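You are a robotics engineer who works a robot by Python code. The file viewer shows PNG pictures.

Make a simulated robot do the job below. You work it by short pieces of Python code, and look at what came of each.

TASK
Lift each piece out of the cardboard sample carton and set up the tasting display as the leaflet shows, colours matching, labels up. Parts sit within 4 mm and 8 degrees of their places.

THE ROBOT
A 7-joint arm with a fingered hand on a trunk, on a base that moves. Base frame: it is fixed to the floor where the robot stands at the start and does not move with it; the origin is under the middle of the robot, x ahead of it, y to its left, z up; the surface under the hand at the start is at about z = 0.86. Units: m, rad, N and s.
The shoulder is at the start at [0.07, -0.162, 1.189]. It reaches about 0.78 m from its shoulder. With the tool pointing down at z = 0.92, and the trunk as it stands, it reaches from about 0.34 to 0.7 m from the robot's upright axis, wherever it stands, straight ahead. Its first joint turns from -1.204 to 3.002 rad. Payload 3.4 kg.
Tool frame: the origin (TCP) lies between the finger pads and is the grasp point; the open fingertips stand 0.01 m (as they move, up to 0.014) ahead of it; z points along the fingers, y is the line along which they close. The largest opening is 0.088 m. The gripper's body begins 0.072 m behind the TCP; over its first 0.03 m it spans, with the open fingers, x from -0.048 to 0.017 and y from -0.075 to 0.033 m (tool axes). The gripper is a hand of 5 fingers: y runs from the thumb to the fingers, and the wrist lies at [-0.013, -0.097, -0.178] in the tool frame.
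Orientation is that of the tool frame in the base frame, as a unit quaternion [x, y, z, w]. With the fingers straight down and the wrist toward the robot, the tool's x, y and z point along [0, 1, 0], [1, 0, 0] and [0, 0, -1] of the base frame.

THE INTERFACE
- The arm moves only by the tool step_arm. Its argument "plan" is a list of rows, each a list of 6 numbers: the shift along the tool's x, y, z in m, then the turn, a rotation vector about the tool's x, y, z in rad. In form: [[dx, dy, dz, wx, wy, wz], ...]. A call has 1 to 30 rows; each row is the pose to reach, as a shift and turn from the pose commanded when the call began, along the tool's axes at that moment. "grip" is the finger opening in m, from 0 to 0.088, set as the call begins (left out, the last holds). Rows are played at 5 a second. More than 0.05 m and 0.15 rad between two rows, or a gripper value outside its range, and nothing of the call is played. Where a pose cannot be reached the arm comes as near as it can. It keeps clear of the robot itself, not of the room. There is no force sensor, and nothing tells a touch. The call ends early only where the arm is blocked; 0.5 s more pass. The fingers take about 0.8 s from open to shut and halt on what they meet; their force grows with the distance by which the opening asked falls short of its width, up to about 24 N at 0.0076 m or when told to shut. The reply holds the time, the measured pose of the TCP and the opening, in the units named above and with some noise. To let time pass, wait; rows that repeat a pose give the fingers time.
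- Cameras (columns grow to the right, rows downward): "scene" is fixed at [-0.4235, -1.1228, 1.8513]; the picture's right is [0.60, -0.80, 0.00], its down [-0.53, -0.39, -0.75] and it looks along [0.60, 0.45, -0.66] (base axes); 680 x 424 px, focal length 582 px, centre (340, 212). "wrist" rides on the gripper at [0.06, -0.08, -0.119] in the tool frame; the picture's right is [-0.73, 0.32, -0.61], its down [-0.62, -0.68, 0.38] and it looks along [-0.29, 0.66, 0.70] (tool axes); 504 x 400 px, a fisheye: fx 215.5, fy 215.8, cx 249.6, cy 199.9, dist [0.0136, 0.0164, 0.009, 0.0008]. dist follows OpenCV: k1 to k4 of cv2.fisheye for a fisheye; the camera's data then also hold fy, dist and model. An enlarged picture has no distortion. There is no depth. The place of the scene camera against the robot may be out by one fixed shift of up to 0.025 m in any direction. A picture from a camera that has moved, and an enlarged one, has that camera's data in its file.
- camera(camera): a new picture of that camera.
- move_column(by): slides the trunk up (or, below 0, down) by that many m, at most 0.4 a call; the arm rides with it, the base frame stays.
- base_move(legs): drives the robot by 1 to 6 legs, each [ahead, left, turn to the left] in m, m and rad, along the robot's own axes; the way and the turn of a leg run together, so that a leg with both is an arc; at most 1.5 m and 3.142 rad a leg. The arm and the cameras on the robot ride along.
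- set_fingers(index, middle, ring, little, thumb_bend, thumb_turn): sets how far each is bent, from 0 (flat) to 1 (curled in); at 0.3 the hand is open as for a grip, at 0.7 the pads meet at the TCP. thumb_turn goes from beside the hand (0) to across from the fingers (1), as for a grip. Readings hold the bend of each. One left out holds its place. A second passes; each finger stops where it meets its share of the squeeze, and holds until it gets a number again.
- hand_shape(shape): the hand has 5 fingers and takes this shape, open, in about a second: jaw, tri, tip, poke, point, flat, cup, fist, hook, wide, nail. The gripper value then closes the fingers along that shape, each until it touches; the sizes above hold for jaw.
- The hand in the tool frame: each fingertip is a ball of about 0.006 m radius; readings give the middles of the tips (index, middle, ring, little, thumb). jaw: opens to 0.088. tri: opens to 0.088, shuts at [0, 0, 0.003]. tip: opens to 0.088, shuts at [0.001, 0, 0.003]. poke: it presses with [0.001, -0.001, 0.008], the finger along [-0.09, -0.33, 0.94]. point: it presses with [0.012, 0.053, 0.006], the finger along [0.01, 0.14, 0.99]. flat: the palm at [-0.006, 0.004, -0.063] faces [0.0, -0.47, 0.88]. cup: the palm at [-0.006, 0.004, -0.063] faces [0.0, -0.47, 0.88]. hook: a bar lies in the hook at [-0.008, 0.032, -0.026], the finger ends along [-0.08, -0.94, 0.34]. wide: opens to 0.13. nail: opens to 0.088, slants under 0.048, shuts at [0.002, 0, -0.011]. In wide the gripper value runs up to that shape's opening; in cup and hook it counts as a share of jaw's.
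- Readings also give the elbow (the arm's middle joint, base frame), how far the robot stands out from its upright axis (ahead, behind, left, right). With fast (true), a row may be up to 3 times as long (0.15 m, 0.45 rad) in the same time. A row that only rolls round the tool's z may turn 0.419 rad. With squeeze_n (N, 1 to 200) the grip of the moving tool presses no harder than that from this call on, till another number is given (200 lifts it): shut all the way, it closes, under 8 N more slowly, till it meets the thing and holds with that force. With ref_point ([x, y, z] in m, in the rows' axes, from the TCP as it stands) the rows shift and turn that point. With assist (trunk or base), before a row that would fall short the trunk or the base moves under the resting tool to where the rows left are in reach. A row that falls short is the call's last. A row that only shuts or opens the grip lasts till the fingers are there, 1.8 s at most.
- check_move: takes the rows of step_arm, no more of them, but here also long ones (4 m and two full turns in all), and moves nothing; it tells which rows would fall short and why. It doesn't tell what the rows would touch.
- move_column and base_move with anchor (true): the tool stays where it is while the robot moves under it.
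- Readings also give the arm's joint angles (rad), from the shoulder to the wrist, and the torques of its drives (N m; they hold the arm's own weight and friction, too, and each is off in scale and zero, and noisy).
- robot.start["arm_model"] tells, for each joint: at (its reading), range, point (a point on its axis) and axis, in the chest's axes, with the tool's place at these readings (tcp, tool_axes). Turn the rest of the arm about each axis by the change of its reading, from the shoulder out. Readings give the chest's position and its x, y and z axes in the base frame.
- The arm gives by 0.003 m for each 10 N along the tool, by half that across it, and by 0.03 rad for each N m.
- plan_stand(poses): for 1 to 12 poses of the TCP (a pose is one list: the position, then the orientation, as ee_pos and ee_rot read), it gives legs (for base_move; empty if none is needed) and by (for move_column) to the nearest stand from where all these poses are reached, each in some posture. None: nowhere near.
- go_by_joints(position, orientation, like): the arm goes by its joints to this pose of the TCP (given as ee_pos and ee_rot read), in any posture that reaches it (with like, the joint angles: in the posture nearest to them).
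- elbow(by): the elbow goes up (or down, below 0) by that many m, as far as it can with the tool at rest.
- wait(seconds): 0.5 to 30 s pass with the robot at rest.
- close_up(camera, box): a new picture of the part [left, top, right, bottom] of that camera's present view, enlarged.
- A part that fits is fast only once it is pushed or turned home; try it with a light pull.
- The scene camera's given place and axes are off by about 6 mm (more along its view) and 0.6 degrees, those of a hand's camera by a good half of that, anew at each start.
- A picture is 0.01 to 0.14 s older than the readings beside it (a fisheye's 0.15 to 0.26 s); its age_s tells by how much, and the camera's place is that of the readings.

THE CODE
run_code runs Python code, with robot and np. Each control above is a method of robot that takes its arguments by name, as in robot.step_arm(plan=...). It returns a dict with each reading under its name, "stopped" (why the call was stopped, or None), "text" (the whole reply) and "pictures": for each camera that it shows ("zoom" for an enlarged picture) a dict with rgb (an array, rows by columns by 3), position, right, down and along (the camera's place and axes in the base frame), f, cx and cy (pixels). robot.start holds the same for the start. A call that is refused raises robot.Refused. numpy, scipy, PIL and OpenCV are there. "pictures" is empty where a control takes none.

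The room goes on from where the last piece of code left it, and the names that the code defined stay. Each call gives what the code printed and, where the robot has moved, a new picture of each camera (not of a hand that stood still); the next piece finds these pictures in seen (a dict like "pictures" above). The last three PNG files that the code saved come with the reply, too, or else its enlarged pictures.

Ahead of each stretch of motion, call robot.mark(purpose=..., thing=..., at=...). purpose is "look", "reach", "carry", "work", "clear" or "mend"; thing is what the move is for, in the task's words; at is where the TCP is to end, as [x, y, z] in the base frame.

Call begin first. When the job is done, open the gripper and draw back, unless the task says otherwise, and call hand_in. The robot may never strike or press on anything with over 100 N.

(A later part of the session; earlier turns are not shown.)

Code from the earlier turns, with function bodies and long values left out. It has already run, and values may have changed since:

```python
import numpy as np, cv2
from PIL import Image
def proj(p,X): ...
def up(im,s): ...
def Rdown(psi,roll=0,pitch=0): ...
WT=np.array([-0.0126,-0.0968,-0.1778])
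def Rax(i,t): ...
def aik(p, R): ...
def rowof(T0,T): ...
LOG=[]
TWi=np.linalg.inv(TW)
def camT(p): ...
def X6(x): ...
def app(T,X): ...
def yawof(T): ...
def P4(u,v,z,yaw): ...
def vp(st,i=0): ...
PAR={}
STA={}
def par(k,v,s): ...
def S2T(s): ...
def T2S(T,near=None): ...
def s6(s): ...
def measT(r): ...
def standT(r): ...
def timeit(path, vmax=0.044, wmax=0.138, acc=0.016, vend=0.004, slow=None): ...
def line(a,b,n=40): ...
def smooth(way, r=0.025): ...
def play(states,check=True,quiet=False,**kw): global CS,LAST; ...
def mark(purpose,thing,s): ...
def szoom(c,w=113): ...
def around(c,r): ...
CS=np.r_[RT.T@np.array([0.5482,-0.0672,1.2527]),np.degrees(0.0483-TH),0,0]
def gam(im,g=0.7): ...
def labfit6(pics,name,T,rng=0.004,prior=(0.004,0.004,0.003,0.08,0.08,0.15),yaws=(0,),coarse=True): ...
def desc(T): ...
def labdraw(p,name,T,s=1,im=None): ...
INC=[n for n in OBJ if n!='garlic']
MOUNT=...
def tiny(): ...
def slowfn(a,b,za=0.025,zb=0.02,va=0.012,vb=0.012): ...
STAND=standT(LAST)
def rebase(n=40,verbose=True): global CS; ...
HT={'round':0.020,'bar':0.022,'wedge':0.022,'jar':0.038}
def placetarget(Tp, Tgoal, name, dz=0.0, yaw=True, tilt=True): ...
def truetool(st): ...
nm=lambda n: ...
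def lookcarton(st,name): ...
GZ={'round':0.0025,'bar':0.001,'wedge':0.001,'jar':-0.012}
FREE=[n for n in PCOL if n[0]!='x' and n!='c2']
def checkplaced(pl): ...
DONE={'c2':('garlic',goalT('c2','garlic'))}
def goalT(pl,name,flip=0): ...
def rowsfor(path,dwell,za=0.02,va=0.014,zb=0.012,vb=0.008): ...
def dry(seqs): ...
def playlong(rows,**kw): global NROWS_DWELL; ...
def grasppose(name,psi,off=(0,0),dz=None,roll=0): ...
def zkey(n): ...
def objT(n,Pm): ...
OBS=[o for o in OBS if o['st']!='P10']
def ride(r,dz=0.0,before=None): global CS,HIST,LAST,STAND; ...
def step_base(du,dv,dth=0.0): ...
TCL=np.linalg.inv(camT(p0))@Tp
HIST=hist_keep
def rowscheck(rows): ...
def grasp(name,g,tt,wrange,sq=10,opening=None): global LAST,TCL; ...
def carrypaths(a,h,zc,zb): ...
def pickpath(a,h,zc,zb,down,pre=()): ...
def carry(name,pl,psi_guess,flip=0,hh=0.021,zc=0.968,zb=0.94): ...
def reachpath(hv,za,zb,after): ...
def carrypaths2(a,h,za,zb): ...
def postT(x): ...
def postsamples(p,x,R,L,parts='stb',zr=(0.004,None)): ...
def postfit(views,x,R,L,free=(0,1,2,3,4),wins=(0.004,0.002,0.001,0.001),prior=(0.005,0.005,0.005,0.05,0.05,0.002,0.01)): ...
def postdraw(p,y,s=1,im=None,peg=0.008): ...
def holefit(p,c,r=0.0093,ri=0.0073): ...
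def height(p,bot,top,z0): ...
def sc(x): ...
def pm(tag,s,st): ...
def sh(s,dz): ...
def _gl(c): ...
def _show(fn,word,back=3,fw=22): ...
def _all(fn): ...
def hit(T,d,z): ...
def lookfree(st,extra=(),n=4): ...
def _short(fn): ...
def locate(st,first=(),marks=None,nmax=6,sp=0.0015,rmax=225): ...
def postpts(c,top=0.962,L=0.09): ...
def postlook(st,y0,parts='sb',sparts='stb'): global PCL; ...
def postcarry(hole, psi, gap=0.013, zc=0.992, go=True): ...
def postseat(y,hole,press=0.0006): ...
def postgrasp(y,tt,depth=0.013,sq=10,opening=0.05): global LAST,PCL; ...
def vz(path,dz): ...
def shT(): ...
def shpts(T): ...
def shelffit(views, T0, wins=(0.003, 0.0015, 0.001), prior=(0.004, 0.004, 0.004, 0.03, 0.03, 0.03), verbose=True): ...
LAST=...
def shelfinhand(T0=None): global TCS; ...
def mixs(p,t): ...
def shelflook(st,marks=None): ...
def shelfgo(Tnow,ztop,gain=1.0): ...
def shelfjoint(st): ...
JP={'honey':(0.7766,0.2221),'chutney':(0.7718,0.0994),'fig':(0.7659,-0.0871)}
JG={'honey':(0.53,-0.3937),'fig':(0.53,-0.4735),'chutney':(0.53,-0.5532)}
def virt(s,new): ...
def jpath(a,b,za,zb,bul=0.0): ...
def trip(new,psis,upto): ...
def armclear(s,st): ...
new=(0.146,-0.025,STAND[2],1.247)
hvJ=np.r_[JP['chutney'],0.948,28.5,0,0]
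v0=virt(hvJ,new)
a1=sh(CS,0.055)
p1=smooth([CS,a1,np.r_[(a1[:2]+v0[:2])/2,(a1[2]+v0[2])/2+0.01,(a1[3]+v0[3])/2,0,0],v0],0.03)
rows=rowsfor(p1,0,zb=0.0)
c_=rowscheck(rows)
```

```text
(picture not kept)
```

```python
el=app(TWi,np.array(LAST['elbow'])); print('elbow',np.round(el,3))
if el[2]-0.178>1.0:
    ride(robot.move_column(by=-0.178),dz=-0.178)
    HIST=HIST[-2:]; rebase(); print(np.round(CS,4),np.round(T2S(measT(LAST),28),4))
    CURBASE='2'; par('base_2',[0,0,0],[0.003,0.003,0.004])
    # the shelf has moved: drop its old observations and re-anchor it
    OBS[:]=[o for o in OBS if o['n'] not in('x1','x2','x3')]
    for k_x in ('x1','x2','x3'): par(k_x,PAR[k_x],[0.00003,0.00003,0.0005])
    par('D_x',PAR['D_x'],[0.00003,0.00003])
    T0=P4(0.5300,-0.4736,0.9778,0.05)
    ZS=[szoom(app(T0,np.array([0,v_,0])),58) for v_ in (0.125,0,-0.125)]
    Ts=shelffit([(ZS[0],['hL','x1']),(ZS[1],['x2']),(ZS[2],['hR','x3'])],T0,prior=(0.002,0.002,0.0002,0.002,0.002,0.01))
    print(INC,[k for k in STA if k.startswith('J')])
    tt=lookcarton('J1','chutney')
    for n_ in JP: print(n_,desc(objT(n_,PAR)))
    Image.fromarray(gam(np.hstack([labdraw(vp('J1',0),'chutney',objT('chutney',PAR))[40:464],ZS[0]['rgb']]))).save('a.png')
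```

```text
elbow [ 0.525 -0.162  1.259]
t 375.9 None stand [ 0.148 -0.021 19.322  1.25 ] err [ -1.6 -13.5   1.4  -0.3  -0.1   0.1] w 0.0688
rebase [ -0.  -13.4  -0.3  -2.9   3.4  -3.3] rms [1.6 0.1 1.7 0.3 0.7 0.5]
[ 0.7714  0.0975  0.9487 28.3703 -0.0561  0.2502] [ 0.7699  0.0975  0.9504 28.2453 -0.0726  0.0887]
hLs:[ 0.   -0.05] x1s:0.14 x1s:0.06 x2s:0.06 x2s:0.07 hRs:[-0.01 -0.08] x3s:0.15 x3s:0.10
shelf pos [ 530.  -473.6  977.8] yaw 0.1 tilt(u,v) [-0.1 -0. ] holes [[0.5297, -0.3242, 0.9778], [0.5302, -0.623, 0.9778]]
['honey', 'chutney', 'fig'] []
J1 2 blocks, med 0.02 true-cmd [-0.6 -1.2  0.2  0.   0.  -0.2] he [-2.2 -1.6 -2.4 -3.1 -1.9 -4.3]
honey pos [776.7 222.3 918.4] yaw -1.4 tilt(u,v) [0. 0.]
chutney pos [771.9  99.5 918.4] yaw -1.5 tilt(u,v) [0. 0.]
fig pos [766.  -87.2 918.4] yaw -1.5 tilt(u,v) [0. 0.]
at 376 s; pictures: scene, wrist, a.png
```

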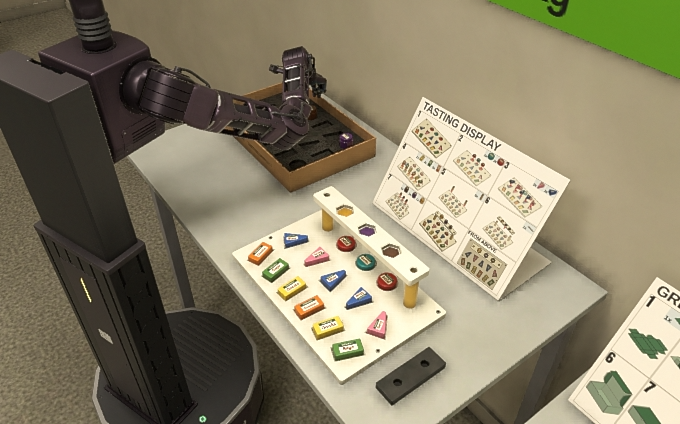

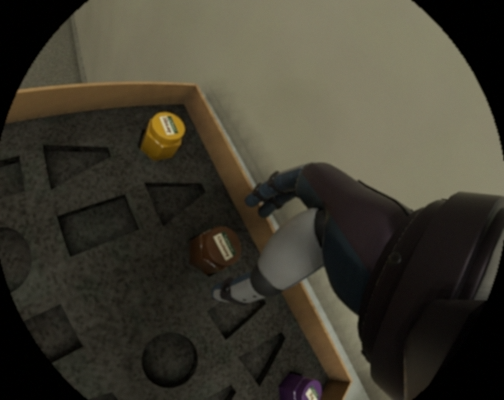

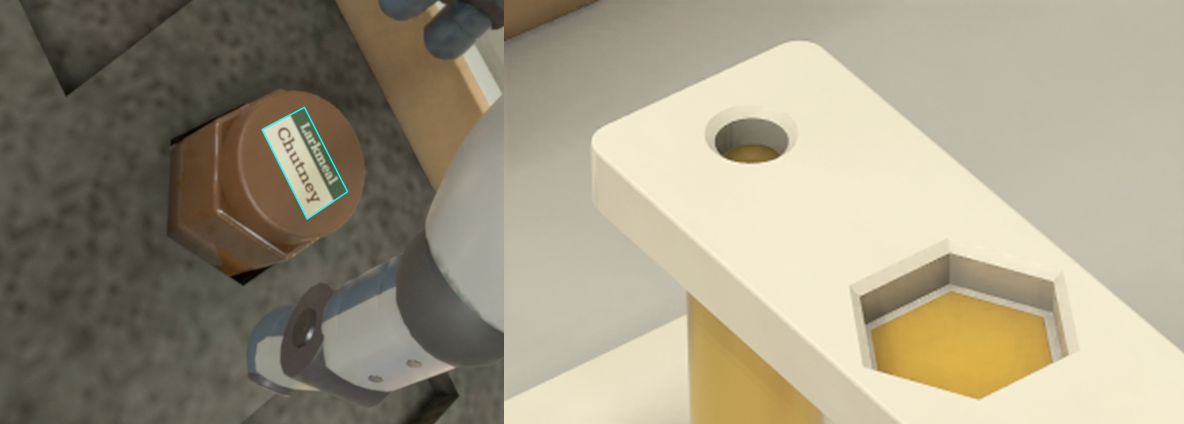

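```python
par('shelf',[Ts[0,3],Ts[1,3],0.9778,np.radians(yawof(Ts))],[0.0003,0.0003,0.0002,0.001])
def hexpts(h,z): a=np.radians(np.arange(7)*60); return np.c_[h/np.cos(np.pi/6)*np.cos(a),h/np.cos(np.pi/6)*np.sin(a),0*a+z]
def jardraw(p,T,s=2,zs=(-0.008,-0.0297),h=0.0173):
    im=up(gam(p['rgb']),s); a=np.linspace(0,2*np.pi,50)
    def dr(P_,col):
        uv=(proj(p,app(T,P_))+0.5)*s-0.5; cv2.polylines(im,[np.round(uv*16).astype(np.int32)],False,col,1,cv2.LINE_AA,4)
    dr(np.c_[0.0160*np.cos(a),0.0160*np.sin(a),0*a],(255,255,0))
    for z in zs: dr(hexpts(h,z),(0,255,255))
    return im
T_=objT('chutney',PAR); p=vp('J1',0); ph=vp('J1',1)
Image.fromarray(np.hstack([jardraw(p,T_)[150:750,250:850],cv2.resize(jardraw(ph,objT('honey',PAR)),(600,600))])).save('a.png')
print(LAST['elbow'],np.round(app(TWi,np.array(LAST['elbow'])),3))
```

```text
[0.4568, -0.3068, 1.0843] [ 0.526 -0.162  1.084]
at 376 s; pictures: a.png
```

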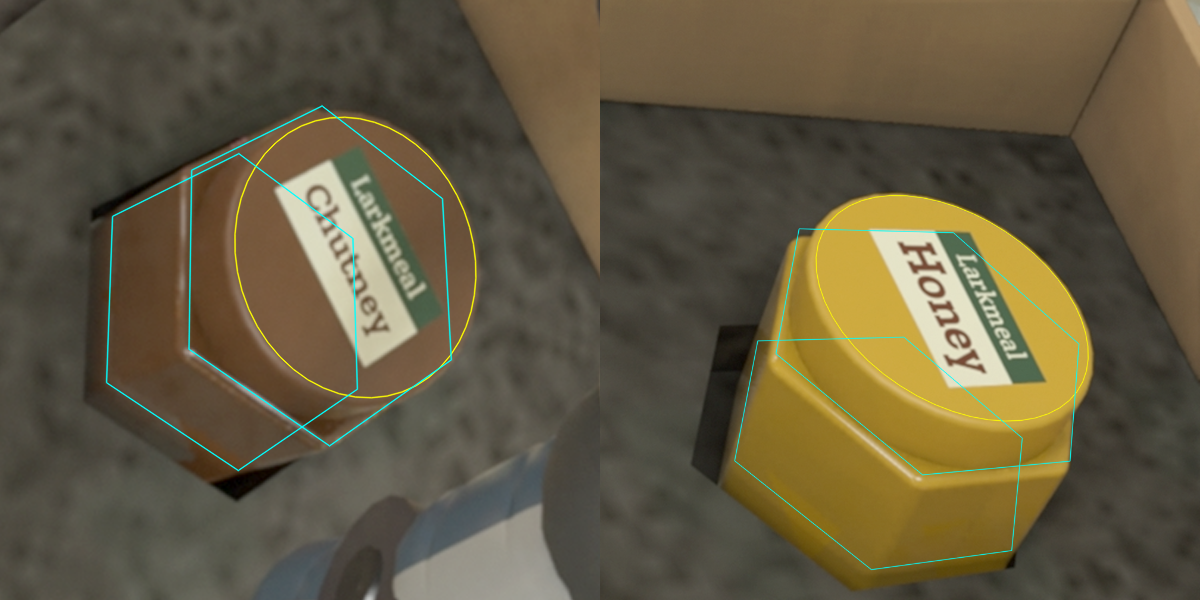

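```python
GZ['jar']=-0.0095
def jarg(n_,psi=30):
    g_=grasppose(n_,psi); R_=Rdown(np.radians(g_[3])); g_[:2]+=0.001*R_[:2,0]+0.001*R_[:2,1]; return g_
g=jarg('chutney'); print(np.round(g,4))
rr=robot.check_move(plan=[rowof(S2T(CS),S2T(s)) for s in (sh(g,0.02),sh(g,-0.004))]); print(rr['text'][:600])
if rr['text'].startswith('every'):
    p,f=grasp('chutney',g,tt,(0.027,0.036),sq=9,opening=0.050)
    print(np.round(app(TWi,np.array(LAST['elbow'])),3),LAST['joint angles'])
    Image.fromarray(jardraw(p,f['T'],h=0.0178)).save('a.png')
```

```text
[ 0.7723  0.1009  0.9089 28.5064  0.      0.    ]
every row is in reach
fingertips at the last pose, as now bent (base frame): [[0.806, -0.111, 0.902], [0.809, -0.126, 0.902], [0.766, -0.149, 0.951], [0.767, -0.159, 0.957], [0.728, -0.135, 0.902]]
t 377.3 rows 5 stopped None cmd [ 0.7729  0.1021  0.9087 28.4599  0.      0.    ] err mm/deg [-1.3 -1.2 -0.1 -0.1 -0.1  0.1] w 0.0501 chest z 1.2504
grip 0.0318 [[0.0076, 0.0211, 0.0038], [-0.0081, 0.021, 0.0026], [0.001, -0.023, 0.0017]]
pos [770.2 100.4 918.6] yaw -1.9 tilt(u,v) [0.3 0.7] score 0.71 in hand [ -0.9  -2.6 -10.4] w 0.0318
[ 0.517 -0.151  1.072] [0.852, 0.346, -0.817, 1.257, 0.508, -1.131, 0.469]
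at 379 s; pictures: scene, wrist, a.png
```

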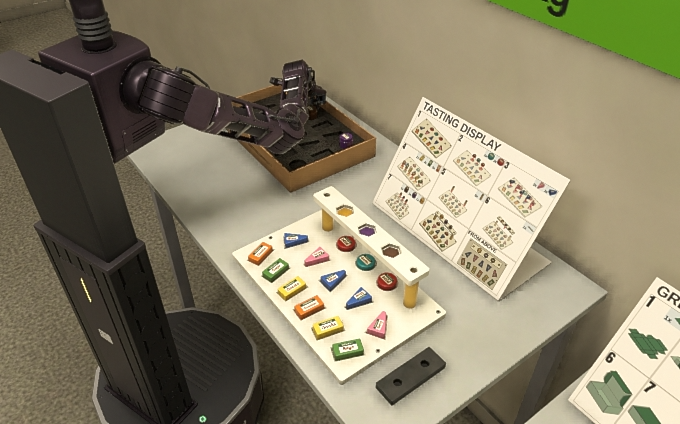

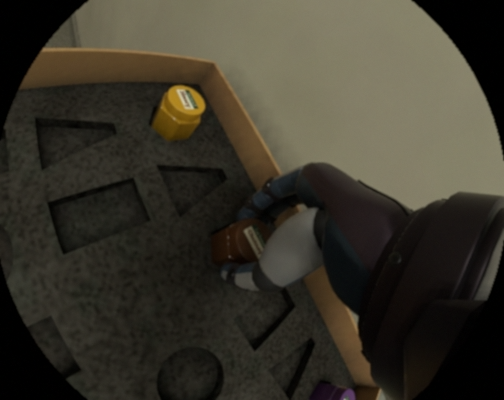

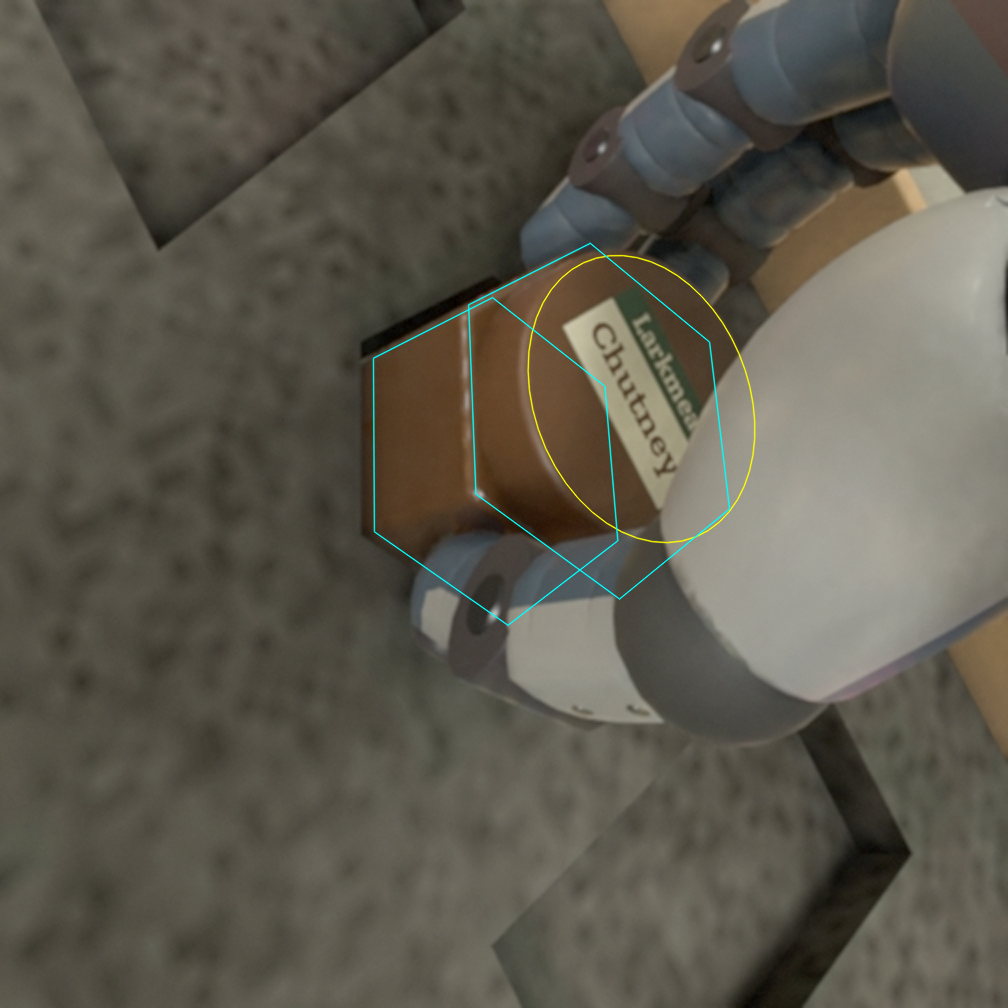

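```python
def elbclear(s,top=0.978):
    st=standT(LAST); T=S2T(s); c=np.array([st[0],st[1],st[3]]); Rc=Rax(2,np.array(np.radians(st[2])))
    r_=aik(Rc.T@(T[:3,3]-c),Rc.T@T[:3,:3])
    if r_ is None: return None
    Q,m,El=r_; El=El@Rc.T+c; W=T[:3,3]+T[:3,:3]@WT; k=np.where(m>0)[0]
    if len(k)==0: return None
    lo=np.array([0.502,-0.65,0.87]); hi=np.array([0.558,-0.298,top])
    P_=El[k][:,None]+(W-El[k])[:,None]*np.linspace(0,1,8)[None,:,None]
    return round(float(np.linalg.norm(P_-np.clip(P_,lo,hi),axis=2).min()),3)
def jarpath(n_,pl,hh=0.023,zc=1.04,bul=0.0):
    Tl=S2T(CS)@MOUNT@X6(PAR['he'])@TCL
    h=placetarget(Tl,goalT(pl,n_,0),n_,dz=hh,tilt=False); h[3]=30+(h[3]-30+180)%360-180; h[4:]=CS[4:]
    a=CS.copy(); W=[a,sh(a,0.075)]; L_=np.linalg.norm((h-a)[:2])
    for t in (0.06/L_,0.35,0.6,0.85,1.0):
        m=a+(h-a)*t; m[2]=zc; m[0]+=bul*4*t*(1-t); W.append(m)
    return smooth(W+[h],0.03),h
for bul in (0,0.02,-0.02):
    p2,h=jarpath('chutney','x3',bul=bul)
    rows=timeit(p2,vmax=0.044,acc=0.012,vend=0.002,slow=slowfn(p2[0],p2[-1],0.016,0.01,0.01,0.008)); 
    print(bul,len(rows),np.round(h,4),rowscheck(rows) if len(rows)<=30 else 'long',dry([(p2,24),(line(h,sh(h,-0.03)),3)]))
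    print([elbclear(s) for s in rows[::2]])
tiny()
```

```text
0 24 [ 0.5319 -0.5509  1.0184 30.5048  0.      0.    ] every row is in reach every row is in reach
[0.174, 0.177, 0.172, 0.161, 0.147, 0.158, 0.178, 0.2, 0.221, 0.235, 0.242, 0.229]
0.02 24 [ 0.5319 -0.5509  1.0184 30.5048  0.      0.    ] every row is in reach every row is in reach
[0.174, 0.177, 0.173, 0.163, 0.149, 0.149, 0.176, 0.196, 0.218, 0.234, 0.242, 0.229]
-0.02 24 [ 0.5319 -0.5509  1.0184 30.5048  0.      0.    ] every row is in reach every row is in reach
[0.174, 0.177, 0.171, 0.167, 0.155, 0.158, 0.188, 0.206, 0.224, 0.237, 0.242, 0.229]
at 379 s; pictures: scene, wrist, t.png
```

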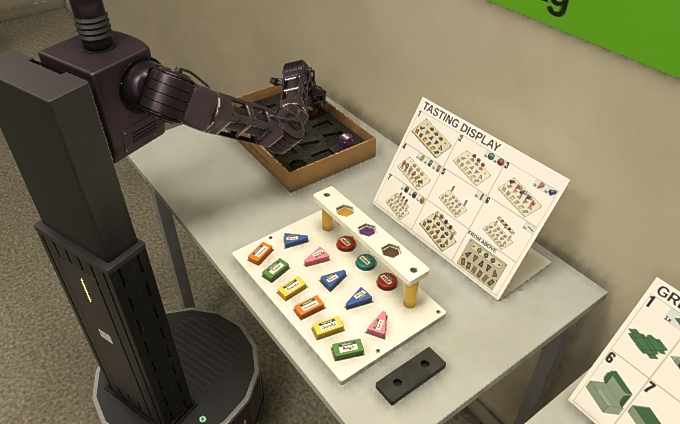

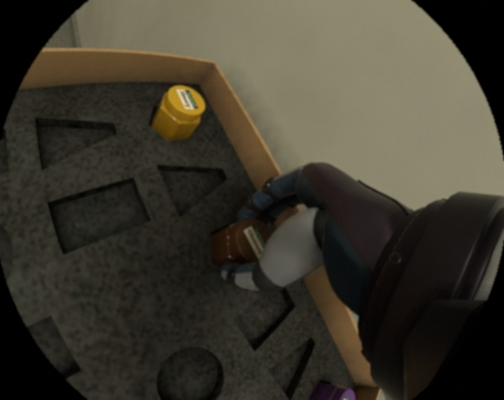

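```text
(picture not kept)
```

```python
def jarcarry(n_,pl,**k):
    p2,h=jarpath(n_,pl,**k)
    rows_=timeit(p2,vmax=0.044,acc=0.012,vend=0.002,slow=slowfn(p2[0],p2[-1],0.016,0.01,0.01,0.008)); rows_=np.vstack([rows_]+[rows_[-1:]]*2)
    c_=rowscheck(rows_); c2=dry([(p2,24),(line(h,sh(h,-0.03)),3)]); ec=min(x for x in (elbclear(s) for s in rows_) if x is not None); print(len(rows_),c_,c2,'elbow room',ec)
    if not(c_.startswith('every') and c2.startswith('every')): raise RuntimeError('path')
    mark('carry',nm(n_),sh(h,-0.023)); r_=playlong(rows_); print(r_['joint angles'],r_['gripper_width'],np.round(app(TWi,np.array(r_['elbow'])),3))
    if r_['gripper_width']<0.02: raise RuntimeError('hand empty')
print(nm('chutney'))
jarcarry('chutney','x3')
def jarlook(st,n_,pl,xs):
    c=measT(LAST)[:3,3]
    tt=locate(st,[around(c,0.036)]+[around(objT(x,PAR)[:3,3],0.028) for x in xs],marks=list(xs)+[m for m in FREE if m not in('garlic@','mildL@','mildR@')],nmax=5)
    p=vp(st,0); zf=szoom(c-[0,0,0.022],50)
    f=labfit6([p],n_,camT(p)@TCL,0.005,yaws=(-3,0,3)); print('wrist',desc(f['T']),f['n'],'%.2f'%f['score'],'in hand',np.round((np.linalg.inv(truetool(st))@f['T'])[:3,3]*1000,1))
    G=goalT(pl,n_,0); print('goal ',desc(G))
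    Image.fromarray(np.hstack([jardraw(zf,f['T'],zs=(-0.0085,-0.038),h=0.0178)[:,200:1160],jardraw(p,f['T'],zs=(-0.0085,-0.038),h=0.0178)[80:928]])).save('a.png'); return f['T'],G,p,zf
Tp,G,pw,zf=jarlook('J2','chutney','x3',['x1','x2'])
```

```text
brown jar (Chutney)
26 every row is in reach every row is in reach elbow room 0.147
t 385.0 rows 26 stopped None cmd [ 0.5319 -0.5509  1.0184 30.5048  0.      0.    ] err mm/deg [-1.  -2.1 -2.  -0.2  0.1 -0.1] w 0.0308 chest z 1.2516
[1.489, 2.061, -1.778, 1.229, 2.346, -1.058, -1.293] 0.0308 [ 0.248 -0.457  1.256]
J2 ['x2', 'x1', 'blueL@', 'blueR@', 'berryL@'] 11 blocks, med 0.05 true-cmd [ 0.1 -1.  -2.4 -0.2  0.1 -0.2]
wrist pos [ 530.8 -553.7 1026.9] yaw 0.4 tilt(u,v) [0.2 0.1] [56] 0.64 in hand [ -1.   -1.9 -10.8]
goal  pos [ 530.2 -553.2 1005.8] yaw 0.1 tilt(u,v) [0. 0.]
at 385 s; pictures: scene, wrist, a.png
```

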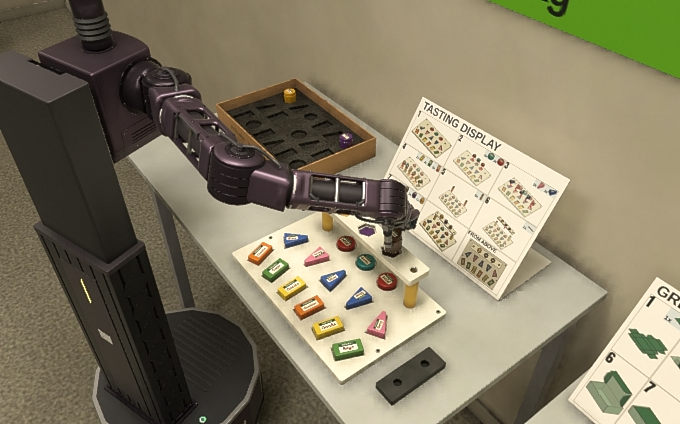

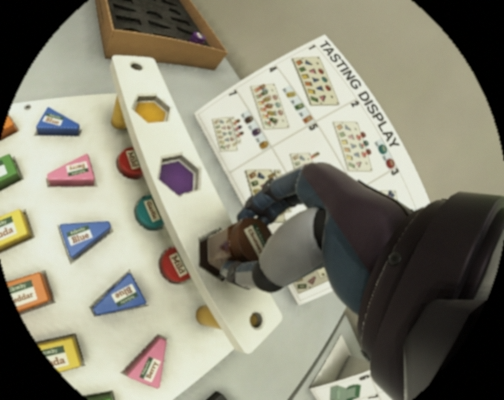

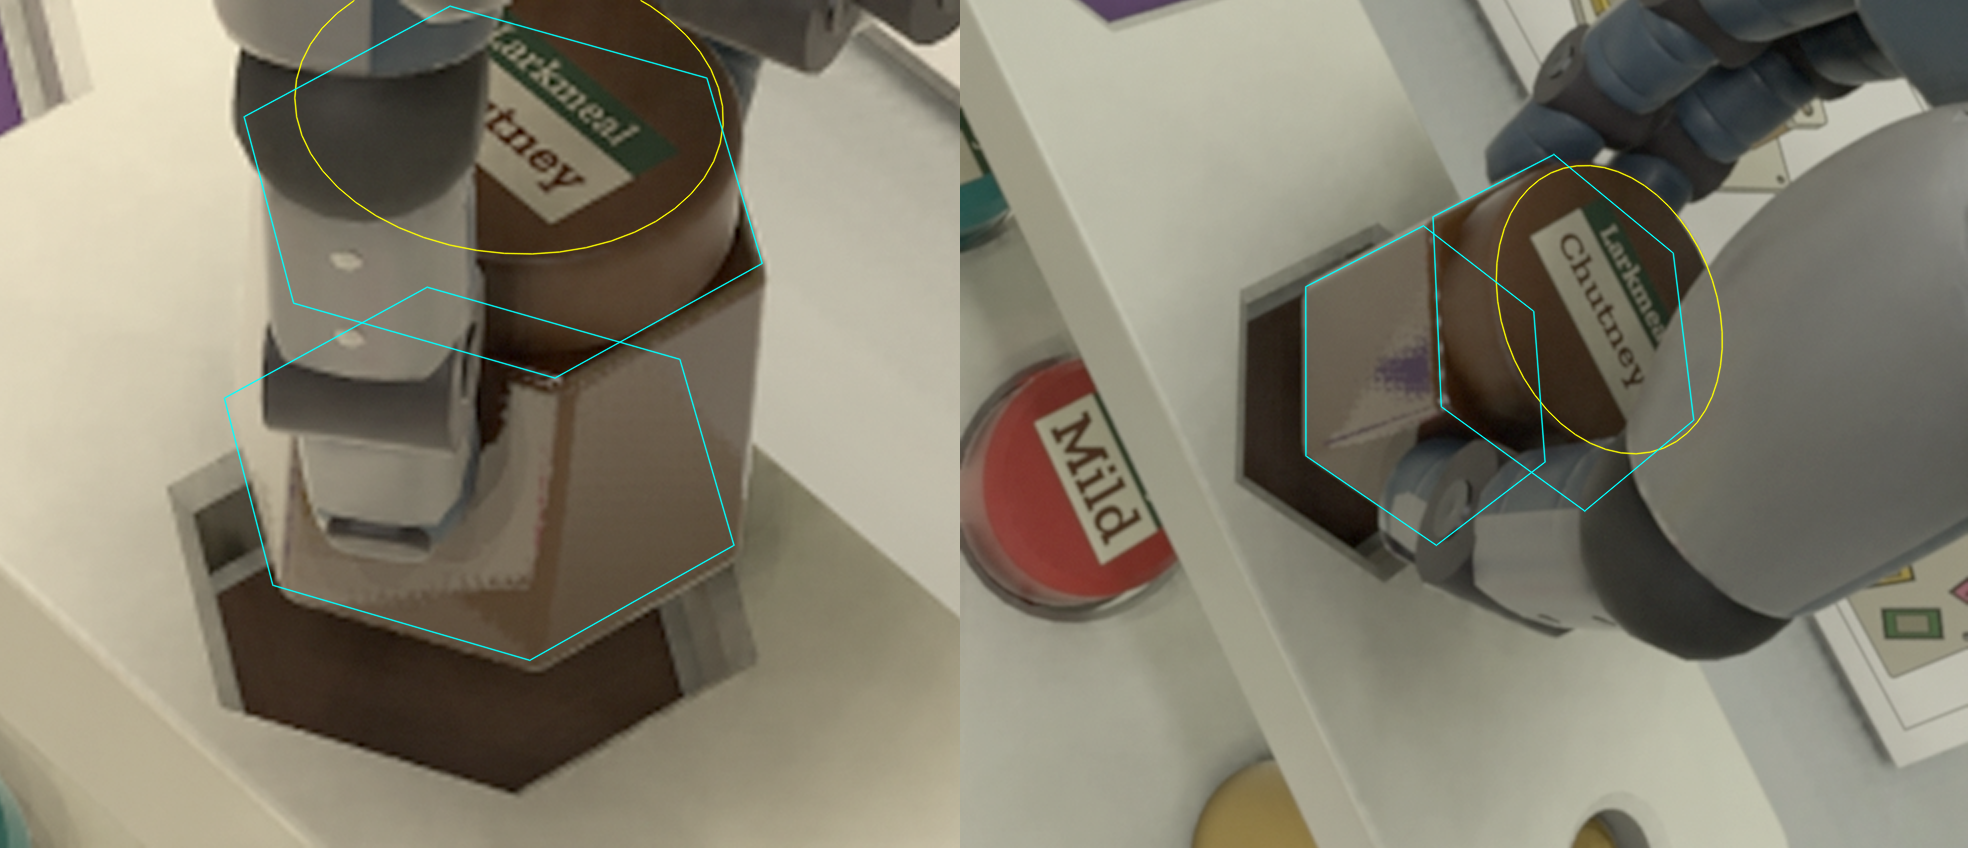

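```python
def jarseat(n_,Tp,G,dz=-0.0003):
    tg=placetarget(Tp,G,n_,dz=dz); print('shift',np.round(np.r_[(tg-CS)[:3]*1000,(tg-CS)[3:]],1))
    a=CS.copy(); m=tg.copy(); m[2]=a[2]-0.006
    rows_=timeit(smooth([a,m,tg],0.003),vmax=0.006,acc=0.003,vend=0.0015); rows_=np.vstack([rows_]+[rows_[-1:]]*2)
    c_=rowscheck(rows_); print(len(rows_),c_)
    if c_.startswith('every'): return play(rows_)
Tp2=Tp.copy(); Tp2[:3,3]+=[0.0004,-0.0003,-0.0003]
r=jarseat('chutney',Tp2,G)
Tp,G,pw,zf=jarlook('J3','chutney','x3',['x1','x2'])
```

```text
shift [ -1.    0.8 -21.1  -0.3  -0.1  -0.2]
7 every row is in reach
t 386.6 rows 7 stopped None cmd [ 0.5309 -0.5501  0.9974 30.2045 -0.0548 -0.2274] err mm/deg [ 0.5 -0.8  0.3  0.1  0.  -0.1] w 0.0298 chest z 1.2518
J3 ['x2', 'x1', 'blueL@', 'blueR@', 'berryR@'] 11 blocks, med 0.05 true-cmd [ 0.4 -0.4  0.3  0.1  0.1 -0.2]
wrist pos [ 530.4 -552.2 1008.1] yaw 0.4 tilt(u,v) [-0.   0.1] [56] 0.63 in hand [ -1.1  -1.5 -10.4]
goal  pos [ 530.1 -553.3 1005.8] yaw 0.1 tilt(u,v) [0. 0.]
at 387 s; pictures: scene, wrist, a.png
```

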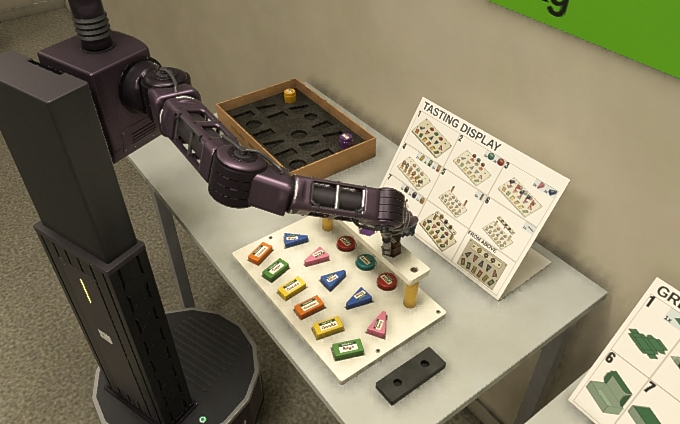

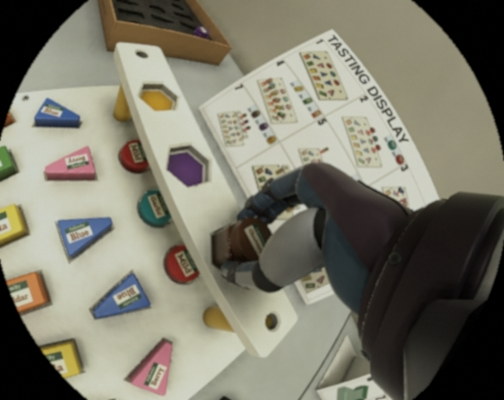

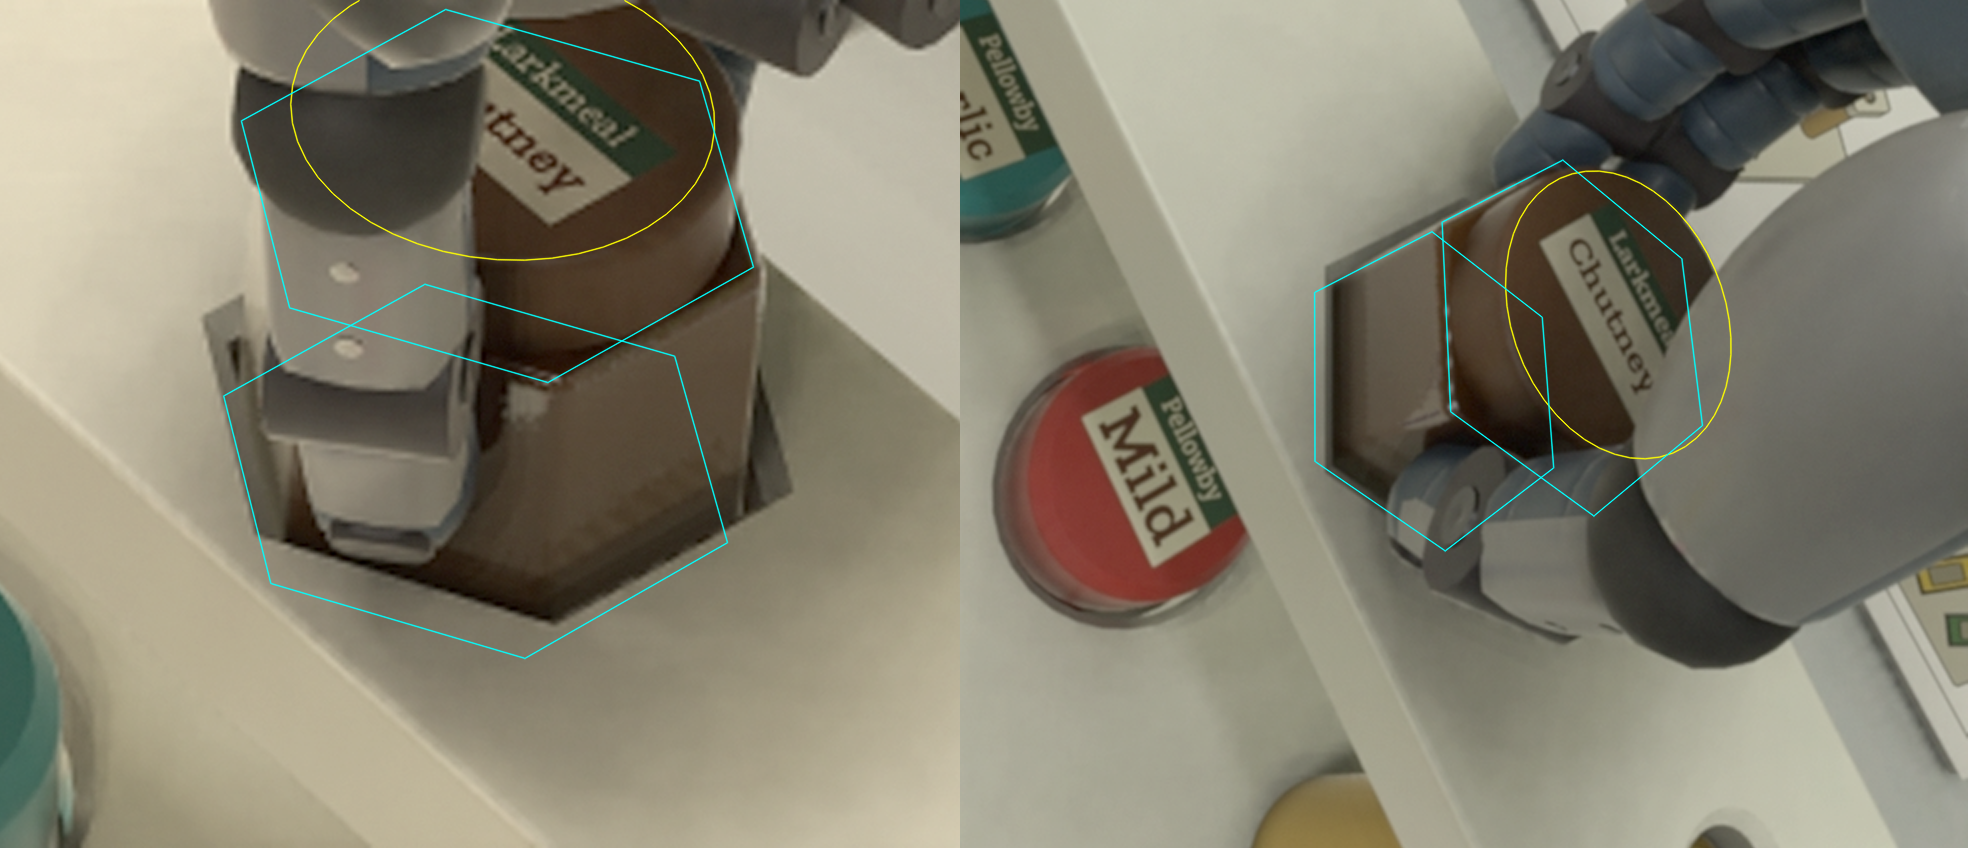

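```python
def jarreach(n_,hz=0.948,zc=1.045,bul=0.0):
    g_=jarg(n_); h=g_.copy(); h[2]=hz; a=CS.copy(); L_=np.linalg.norm((h-a)[:2]); W=[a]
    for t in (0.0,0.25,0.5,0.75,1-0.04/L_):
        m=a+(h-a)*t; m[2]=zc+(0.008 if t==0 else 0)-(0.02 if t>0.8 else 0); m[0]+=bul*4*t*(1-t); W.append(m)
    p_=smooth(W+[sh(h,0.04),h],0.022)
    rows_=timeit(p_,vmax=0.046,acc=0.014,vend=0.002,slow=slowfn(p_[0],p_[-1],0.016,0.008,0.012,0.009)); rows_=np.vstack([rows_]+[rows_[-1:]]*2)
    c_=rowscheck(rows_); c2=dry([(p_,24),(line(h,sh(g_,-0.004)),3)]); print(len(rows_),c_,c2,'elbow room',[elbclear(s) for s in rows_[-12::2]],elbclear(g_))
    print(np.round(rows_[:6,:3],3).tolist())
    if not(c_.startswith('every') and c2.startswith('every')): raise RuntimeError('path')
    return g_,rows_
s_=CS+[0,-0.0005,-0.002,0,0,0]; play([s_,s_],quiet=True)
g,rows=jarreach('fig',hz=0.955)
mark('clear',nm('chutney'),sh(CS,0.05)); play([CS],grip=0.056)
DONE['x3']='chutney' if isinstance(list(DONE.values())[0],str) else None
print(DONE)
tiny()
```

```text
20 every row is in reach every row is in reach elbow room [0.199, 0.168, 0.142, 0.103, 0.086, 0.085] 0.082
[[0.531, -0.551, 1.005], [0.531, -0.551, 1.018], [0.532, -0.549, 1.041], [0.547, -0.52, 1.051], [0.567, -0.48, 1.048], [0.587, -0.44, 1.046]]
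t 388.6 rows 1 stopped None cmd [ 0.5309 -0.5506  0.9954 30.2045 -0.0548 -0.2274] err mm/deg [ 0.2  0.1 -1.9 -0.   0.1 -0. ] w 0.0564 chest z 1.2519
{'c2': ('garlic', array([[ 0.99999953, -0.00096984,  0.        ,  0.53185299],
       [ 0.00096984,  0.99999953,  0.        , -0.47373663],
       [ 0.        ,  0.        ,  1.        ,  0.88244634],
       [ 0.        ,  0.        ,  0.        ,  1.        ]])), 'c3': ('mildR', array([[ 0.99999953, -0.00096984,  0.        ,  0.53189421],
       [ 0.00096984,  0.99999953,  0.        , -0.54841108],
       [ 0.        ,  0.        ,  1.        ,  0.88244634],
       [ 0.        ,  0.        ,  0.        ,  1.        ]])), 'c1': ('mildL', array([[ 0.99999936, -0.00113498,  0.        ,  0.53208358],
       [ 0.00113498,  0.99999936,  0.        , -0.39905688],
       [ 0.        ,  0.        ,  1.        ,  0.88334454],
       [ 0.        ,  0.        ,  0.        ,  1.        ]])), 'w1': ('blueF', array([[ 0.86666509,  0.49889039,  0.        ,  0.43504318],
       [-0.49889039,  0.86666509,  0.        , -0.31336137],
       [ 0.        ,  0.        ,  1.        ,  0.88523919],
       [ 0.        ,  0.        ,  0.        ,  1.        ]])), 'w3': ('blueR', array([[ 0.99999975, -0.00070299,  0.        ,  0.43401246],
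       [ 0.00070299,  0.99999975,  0.        , -0.47279659],
       [ 0.        ,  0.        ,  1.        ,  0.88532527],
       [ 0.        ,  0.        ,  0.        ,  1.        ]])), 'w4': ('blueL', array([[-0.99999965,  0.00083203,  0.        ,  0.45274098],
       [-0.00083203, -0.99999965,  0.        , -0.55069315],
       [ 0.        ,  0.        ,  1.        ,  0.88519667],
       [ 0.        ,  0.        ,  0.        ,  1.        ]])), 'w5': ('berryL', array([[ 0.86539435, -0.50109142,  0.        ,  0.43484232],
       [ 0.50109142,  0.86539435,  0.        , -0.63368578],
       [ 0.        ,  0.        ,  1.        ,  0.88531687],
       [ 0.        ,  0.        ,  0.        ,  1.        ]])), 'w2': ('berryR', array([[-0.99999955,  0.00094623,  0.        ,  0.45271537],
       [-0.00094623, -0.99999955,  0.        , -0.39574035],
       [ 0.        ,  0.        ,  1.        ,  0.88603198],
       [ 0.        ,  0.        ,  0.        ,  1.        ]])), 'b6': ('sageM', array([[ 0.92409068,  0.38217328,  0.        ,  0.3514319 ],
       [-0.38217328,  0.92409068,  0.        , -0.6404938 ],
       [ 0.        ,  0.        ,  1.        ,  0.88588111],
       [ 0.        ,  0.        ,  0.        ,  1.        ]])), 'b5': ('goudaB', array([[ 0.97252317,  0.23280611,  0.        ,  0.35136476],
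       [-0.23280611,  0.97252317,  0.        , -0.5737892 ],
       [ 0.        ,  0.        ,  1.        ,  0.88593263],
       [ 0.        ,  0.        ,  0.        ,  1.        ]])), 'b4': ('chedM', array([[ 0.99696049,  0.07790887,  0.        ,  0.35119589],
       [-0.07790887,  0.99696049,  0.        , -0.50695412],
       [ 0.        ,  0.        ,  1.        ,  0.88601527],
       [ 0.        ,  0.        ,  0.        ,  1.        ]])), 'b3': ('goudaF', array([[ 0.99689765, -0.0787088 ,  0.        ,  0.35109588],
       [ 0.0787088 ,  0.99689765,  0.        , -0.44001903],
       [ 0.        ,  0.        ,  1.        ,  0.88581622],
       [ 0.        ,  0.        ,  0.        ,  1.        ]])), 'b2': ('sageF', array([[ 0.97231555, -0.23367172,  0.        ,  0.3510516 ],
       [ 0.23367172,  0.97231555,  0.        , -0.37327664],
       [ 0.        ,  0.        ,  1.        ,  0.88580134],
       [ 0.        ,  0.        ,  0.        ,  1.        ]])), 'b1': ('chedF', array([[ 0.92372949, -0.38304547,  0.        ,  0.35099615],
       [ 0.38304547,  0.92372949,  0.        , -0.30653693],
       [ 0.        ,  0.        ,  1.        ,  0.88581724],
       [ 0.        ,  0.        ,  0.        ,  1.        ]])), 'x3': None}
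at 389 s; pictures: scene, wrist, t.png
```

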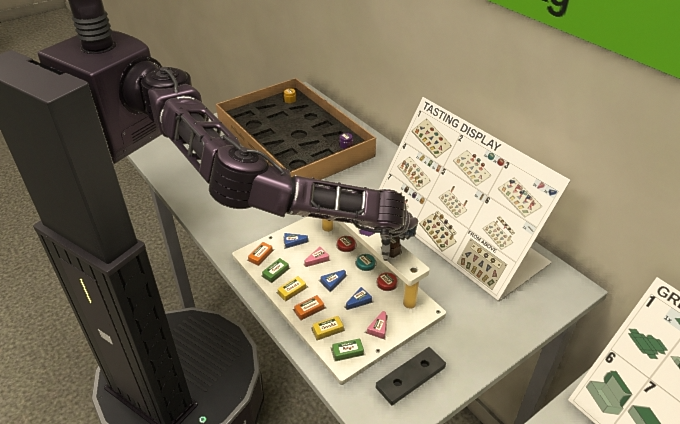

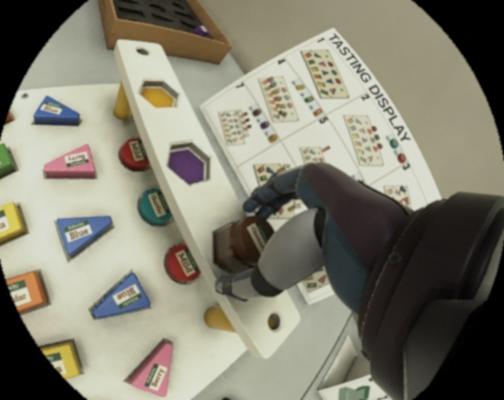

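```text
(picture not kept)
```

```python
DONE['x3']=('chutney',G)
g,rows=jarreach('fig',hz=0.985,zc=1.047)
mark('reach',nm('fig'),g); r=playlong(rows); print(r['joint angles'],'elbow',np.round(app(TWi,np.array(r['elbow'])),3))
checkplaced('x3')
tt=lookcarton('J4','fig')
zf=szoom(np.r_[JG['chutney'],0.99],50); Image.fromarray(np.hstack([jardraw(zf,G,s=1,zs=(-0.0085,-0.028),h=0.0178),jardraw(vp('J4',0),objT('fig',PAR),s=1,zs=(-0.0085,-0.03),h=0.0178)[40:464]])).save('a.png')
```

```text
20 every row is in reach every row is in reach elbow room [0.201, 0.179, 0.145, 0.126, 0.096, 0.091] 0.081
[[0.531, -0.551, 1.005], [0.531, -0.551, 1.017], [0.531, -0.55, 1.04], [0.544, -0.524, 1.053], [0.564, -0.485, 1.05], [0.584, -0.445, 1.048]]
t 393.4 rows 20 stopped None cmd [ 0.7663 -0.0858  0.985  28.5007  0.      0.    ] err mm/deg [-0.2  0.  -0.1  0.2 -0.3 -0.1] w 0.0564 chest z 1.2524
[1.061, 1.031, -1.162, 1.663, 1.011, -0.972, 0.51] elbow [ 0.502 -0.334  1.174]
placed chutney x3 off mm [2.1 2.2] deg 0.3 score 0.92
J4 1 blocks, med 0.03 true-cmd [-0.1 -0.6 -0.1  0.3 -0.1 -0.3] he [-2.3 -1.6 -2.4 -2.9 -1.8 -4.6]
at 393 s; pictures: scene, wrist, a.png
```

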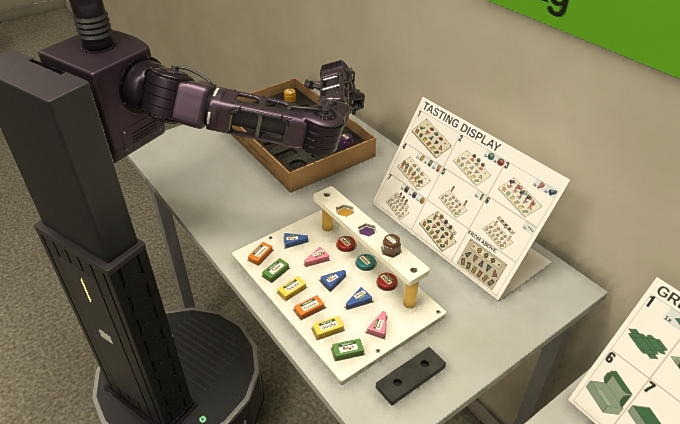

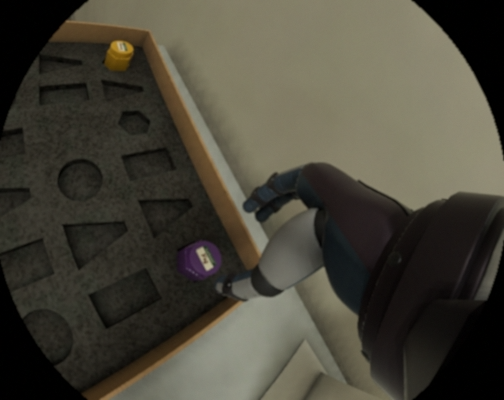

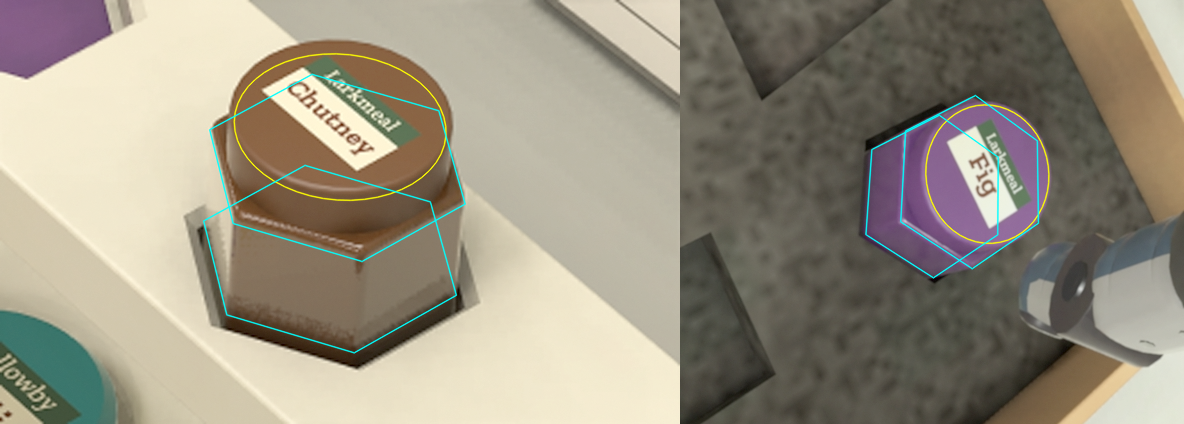

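```python
HT['jar']=0.040
checkplaced('x3')
g=jarg('fig'); print(rowscheck([sh(g,0.04),sh(g,-0.004)]))
p,f=grasp('fig',g,tt,(0.027,0.036),sq=9,opening=0.050)
print('elbow',np.round(app(TWi,np.array(LAST['elbow'])),3),LAST['joint angles'])
Image.fromarray(jardraw(p,f['T'],s=1,h=0.0178)).save('b.png')
Hh=(MOUNT@X6(PAR['he'])@TCL)[:3,3]
if np.abs(Hh[:2]).max()<0.005 and Hh[2]<-0.007:
    jarcarry('fig','x2',zc=1.042)
    Tp,G,pw,zf=jarlook('J5','fig','x2',['x1'])
```

```text
placed chutney x3 off mm [0.7 0.7] deg 0.3 score 0.92
every row is in reach
t 395.3 rows 7 stopped None cmd [ 0.7664 -0.0851  0.909  28.2625  0.      0.    ] err mm/deg [ 0.8 -1.2 -0.1  0.1 -0.1 -0.2] w 0.0496 chest z 1.2524
grip 0.0313 [[0.0072, 0.0211, 0.0032], [-0.0077, 0.0206, 0.0034], [0.0001, -0.0229, 0.0017]]
pos [765.9 -88.  918.7] yaw -2.0 tilt(u,v) [0.1 0.8] score 0.68 in hand [ -0.3  -2.  -10.5] w 0.0313
elbow [ 0.501 -0.319  1.142] [0.925, 0.962, -1.189, 1.536, 0.902, -0.81, 0.529]
20 every row is in reach every row is in reach elbow room 0.081
t 401.6 rows 20 stopped None cmd [ 0.5317 -0.4718  1.0203 30.3865  0.      0.    ] err mm/deg [ 0.   0.2 -0.5  0.1  0.4 -0.1] w 0.0309 chest z 1.2514
[1.347, 2.169, -1.709, 1.665, 2.253, -0.815, -1.035] 0.0309 [ 0.215 -0.453  1.281]
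J5 ['x1', 'blueR@', 'berryR@', 'blueL@', 'blueF@'] 8 blocks, med 0.03 true-cmd [-0.2 -0.1 -0.   0.1  0.3 -0.1]
wrist pos [ 530.7 -473.1 1030.8] yaw -0.1 tilt(u,v) [0.6 0.5] [60] 0.65 in hand [ -0.5  -1.3 -10.6]
goal  pos [ 530.1 -473.5 1007.8] yaw 0.1 tilt(u,v) [0. 0.]
at 402 s; pictures: scene, wrist, b.png, a.png
```

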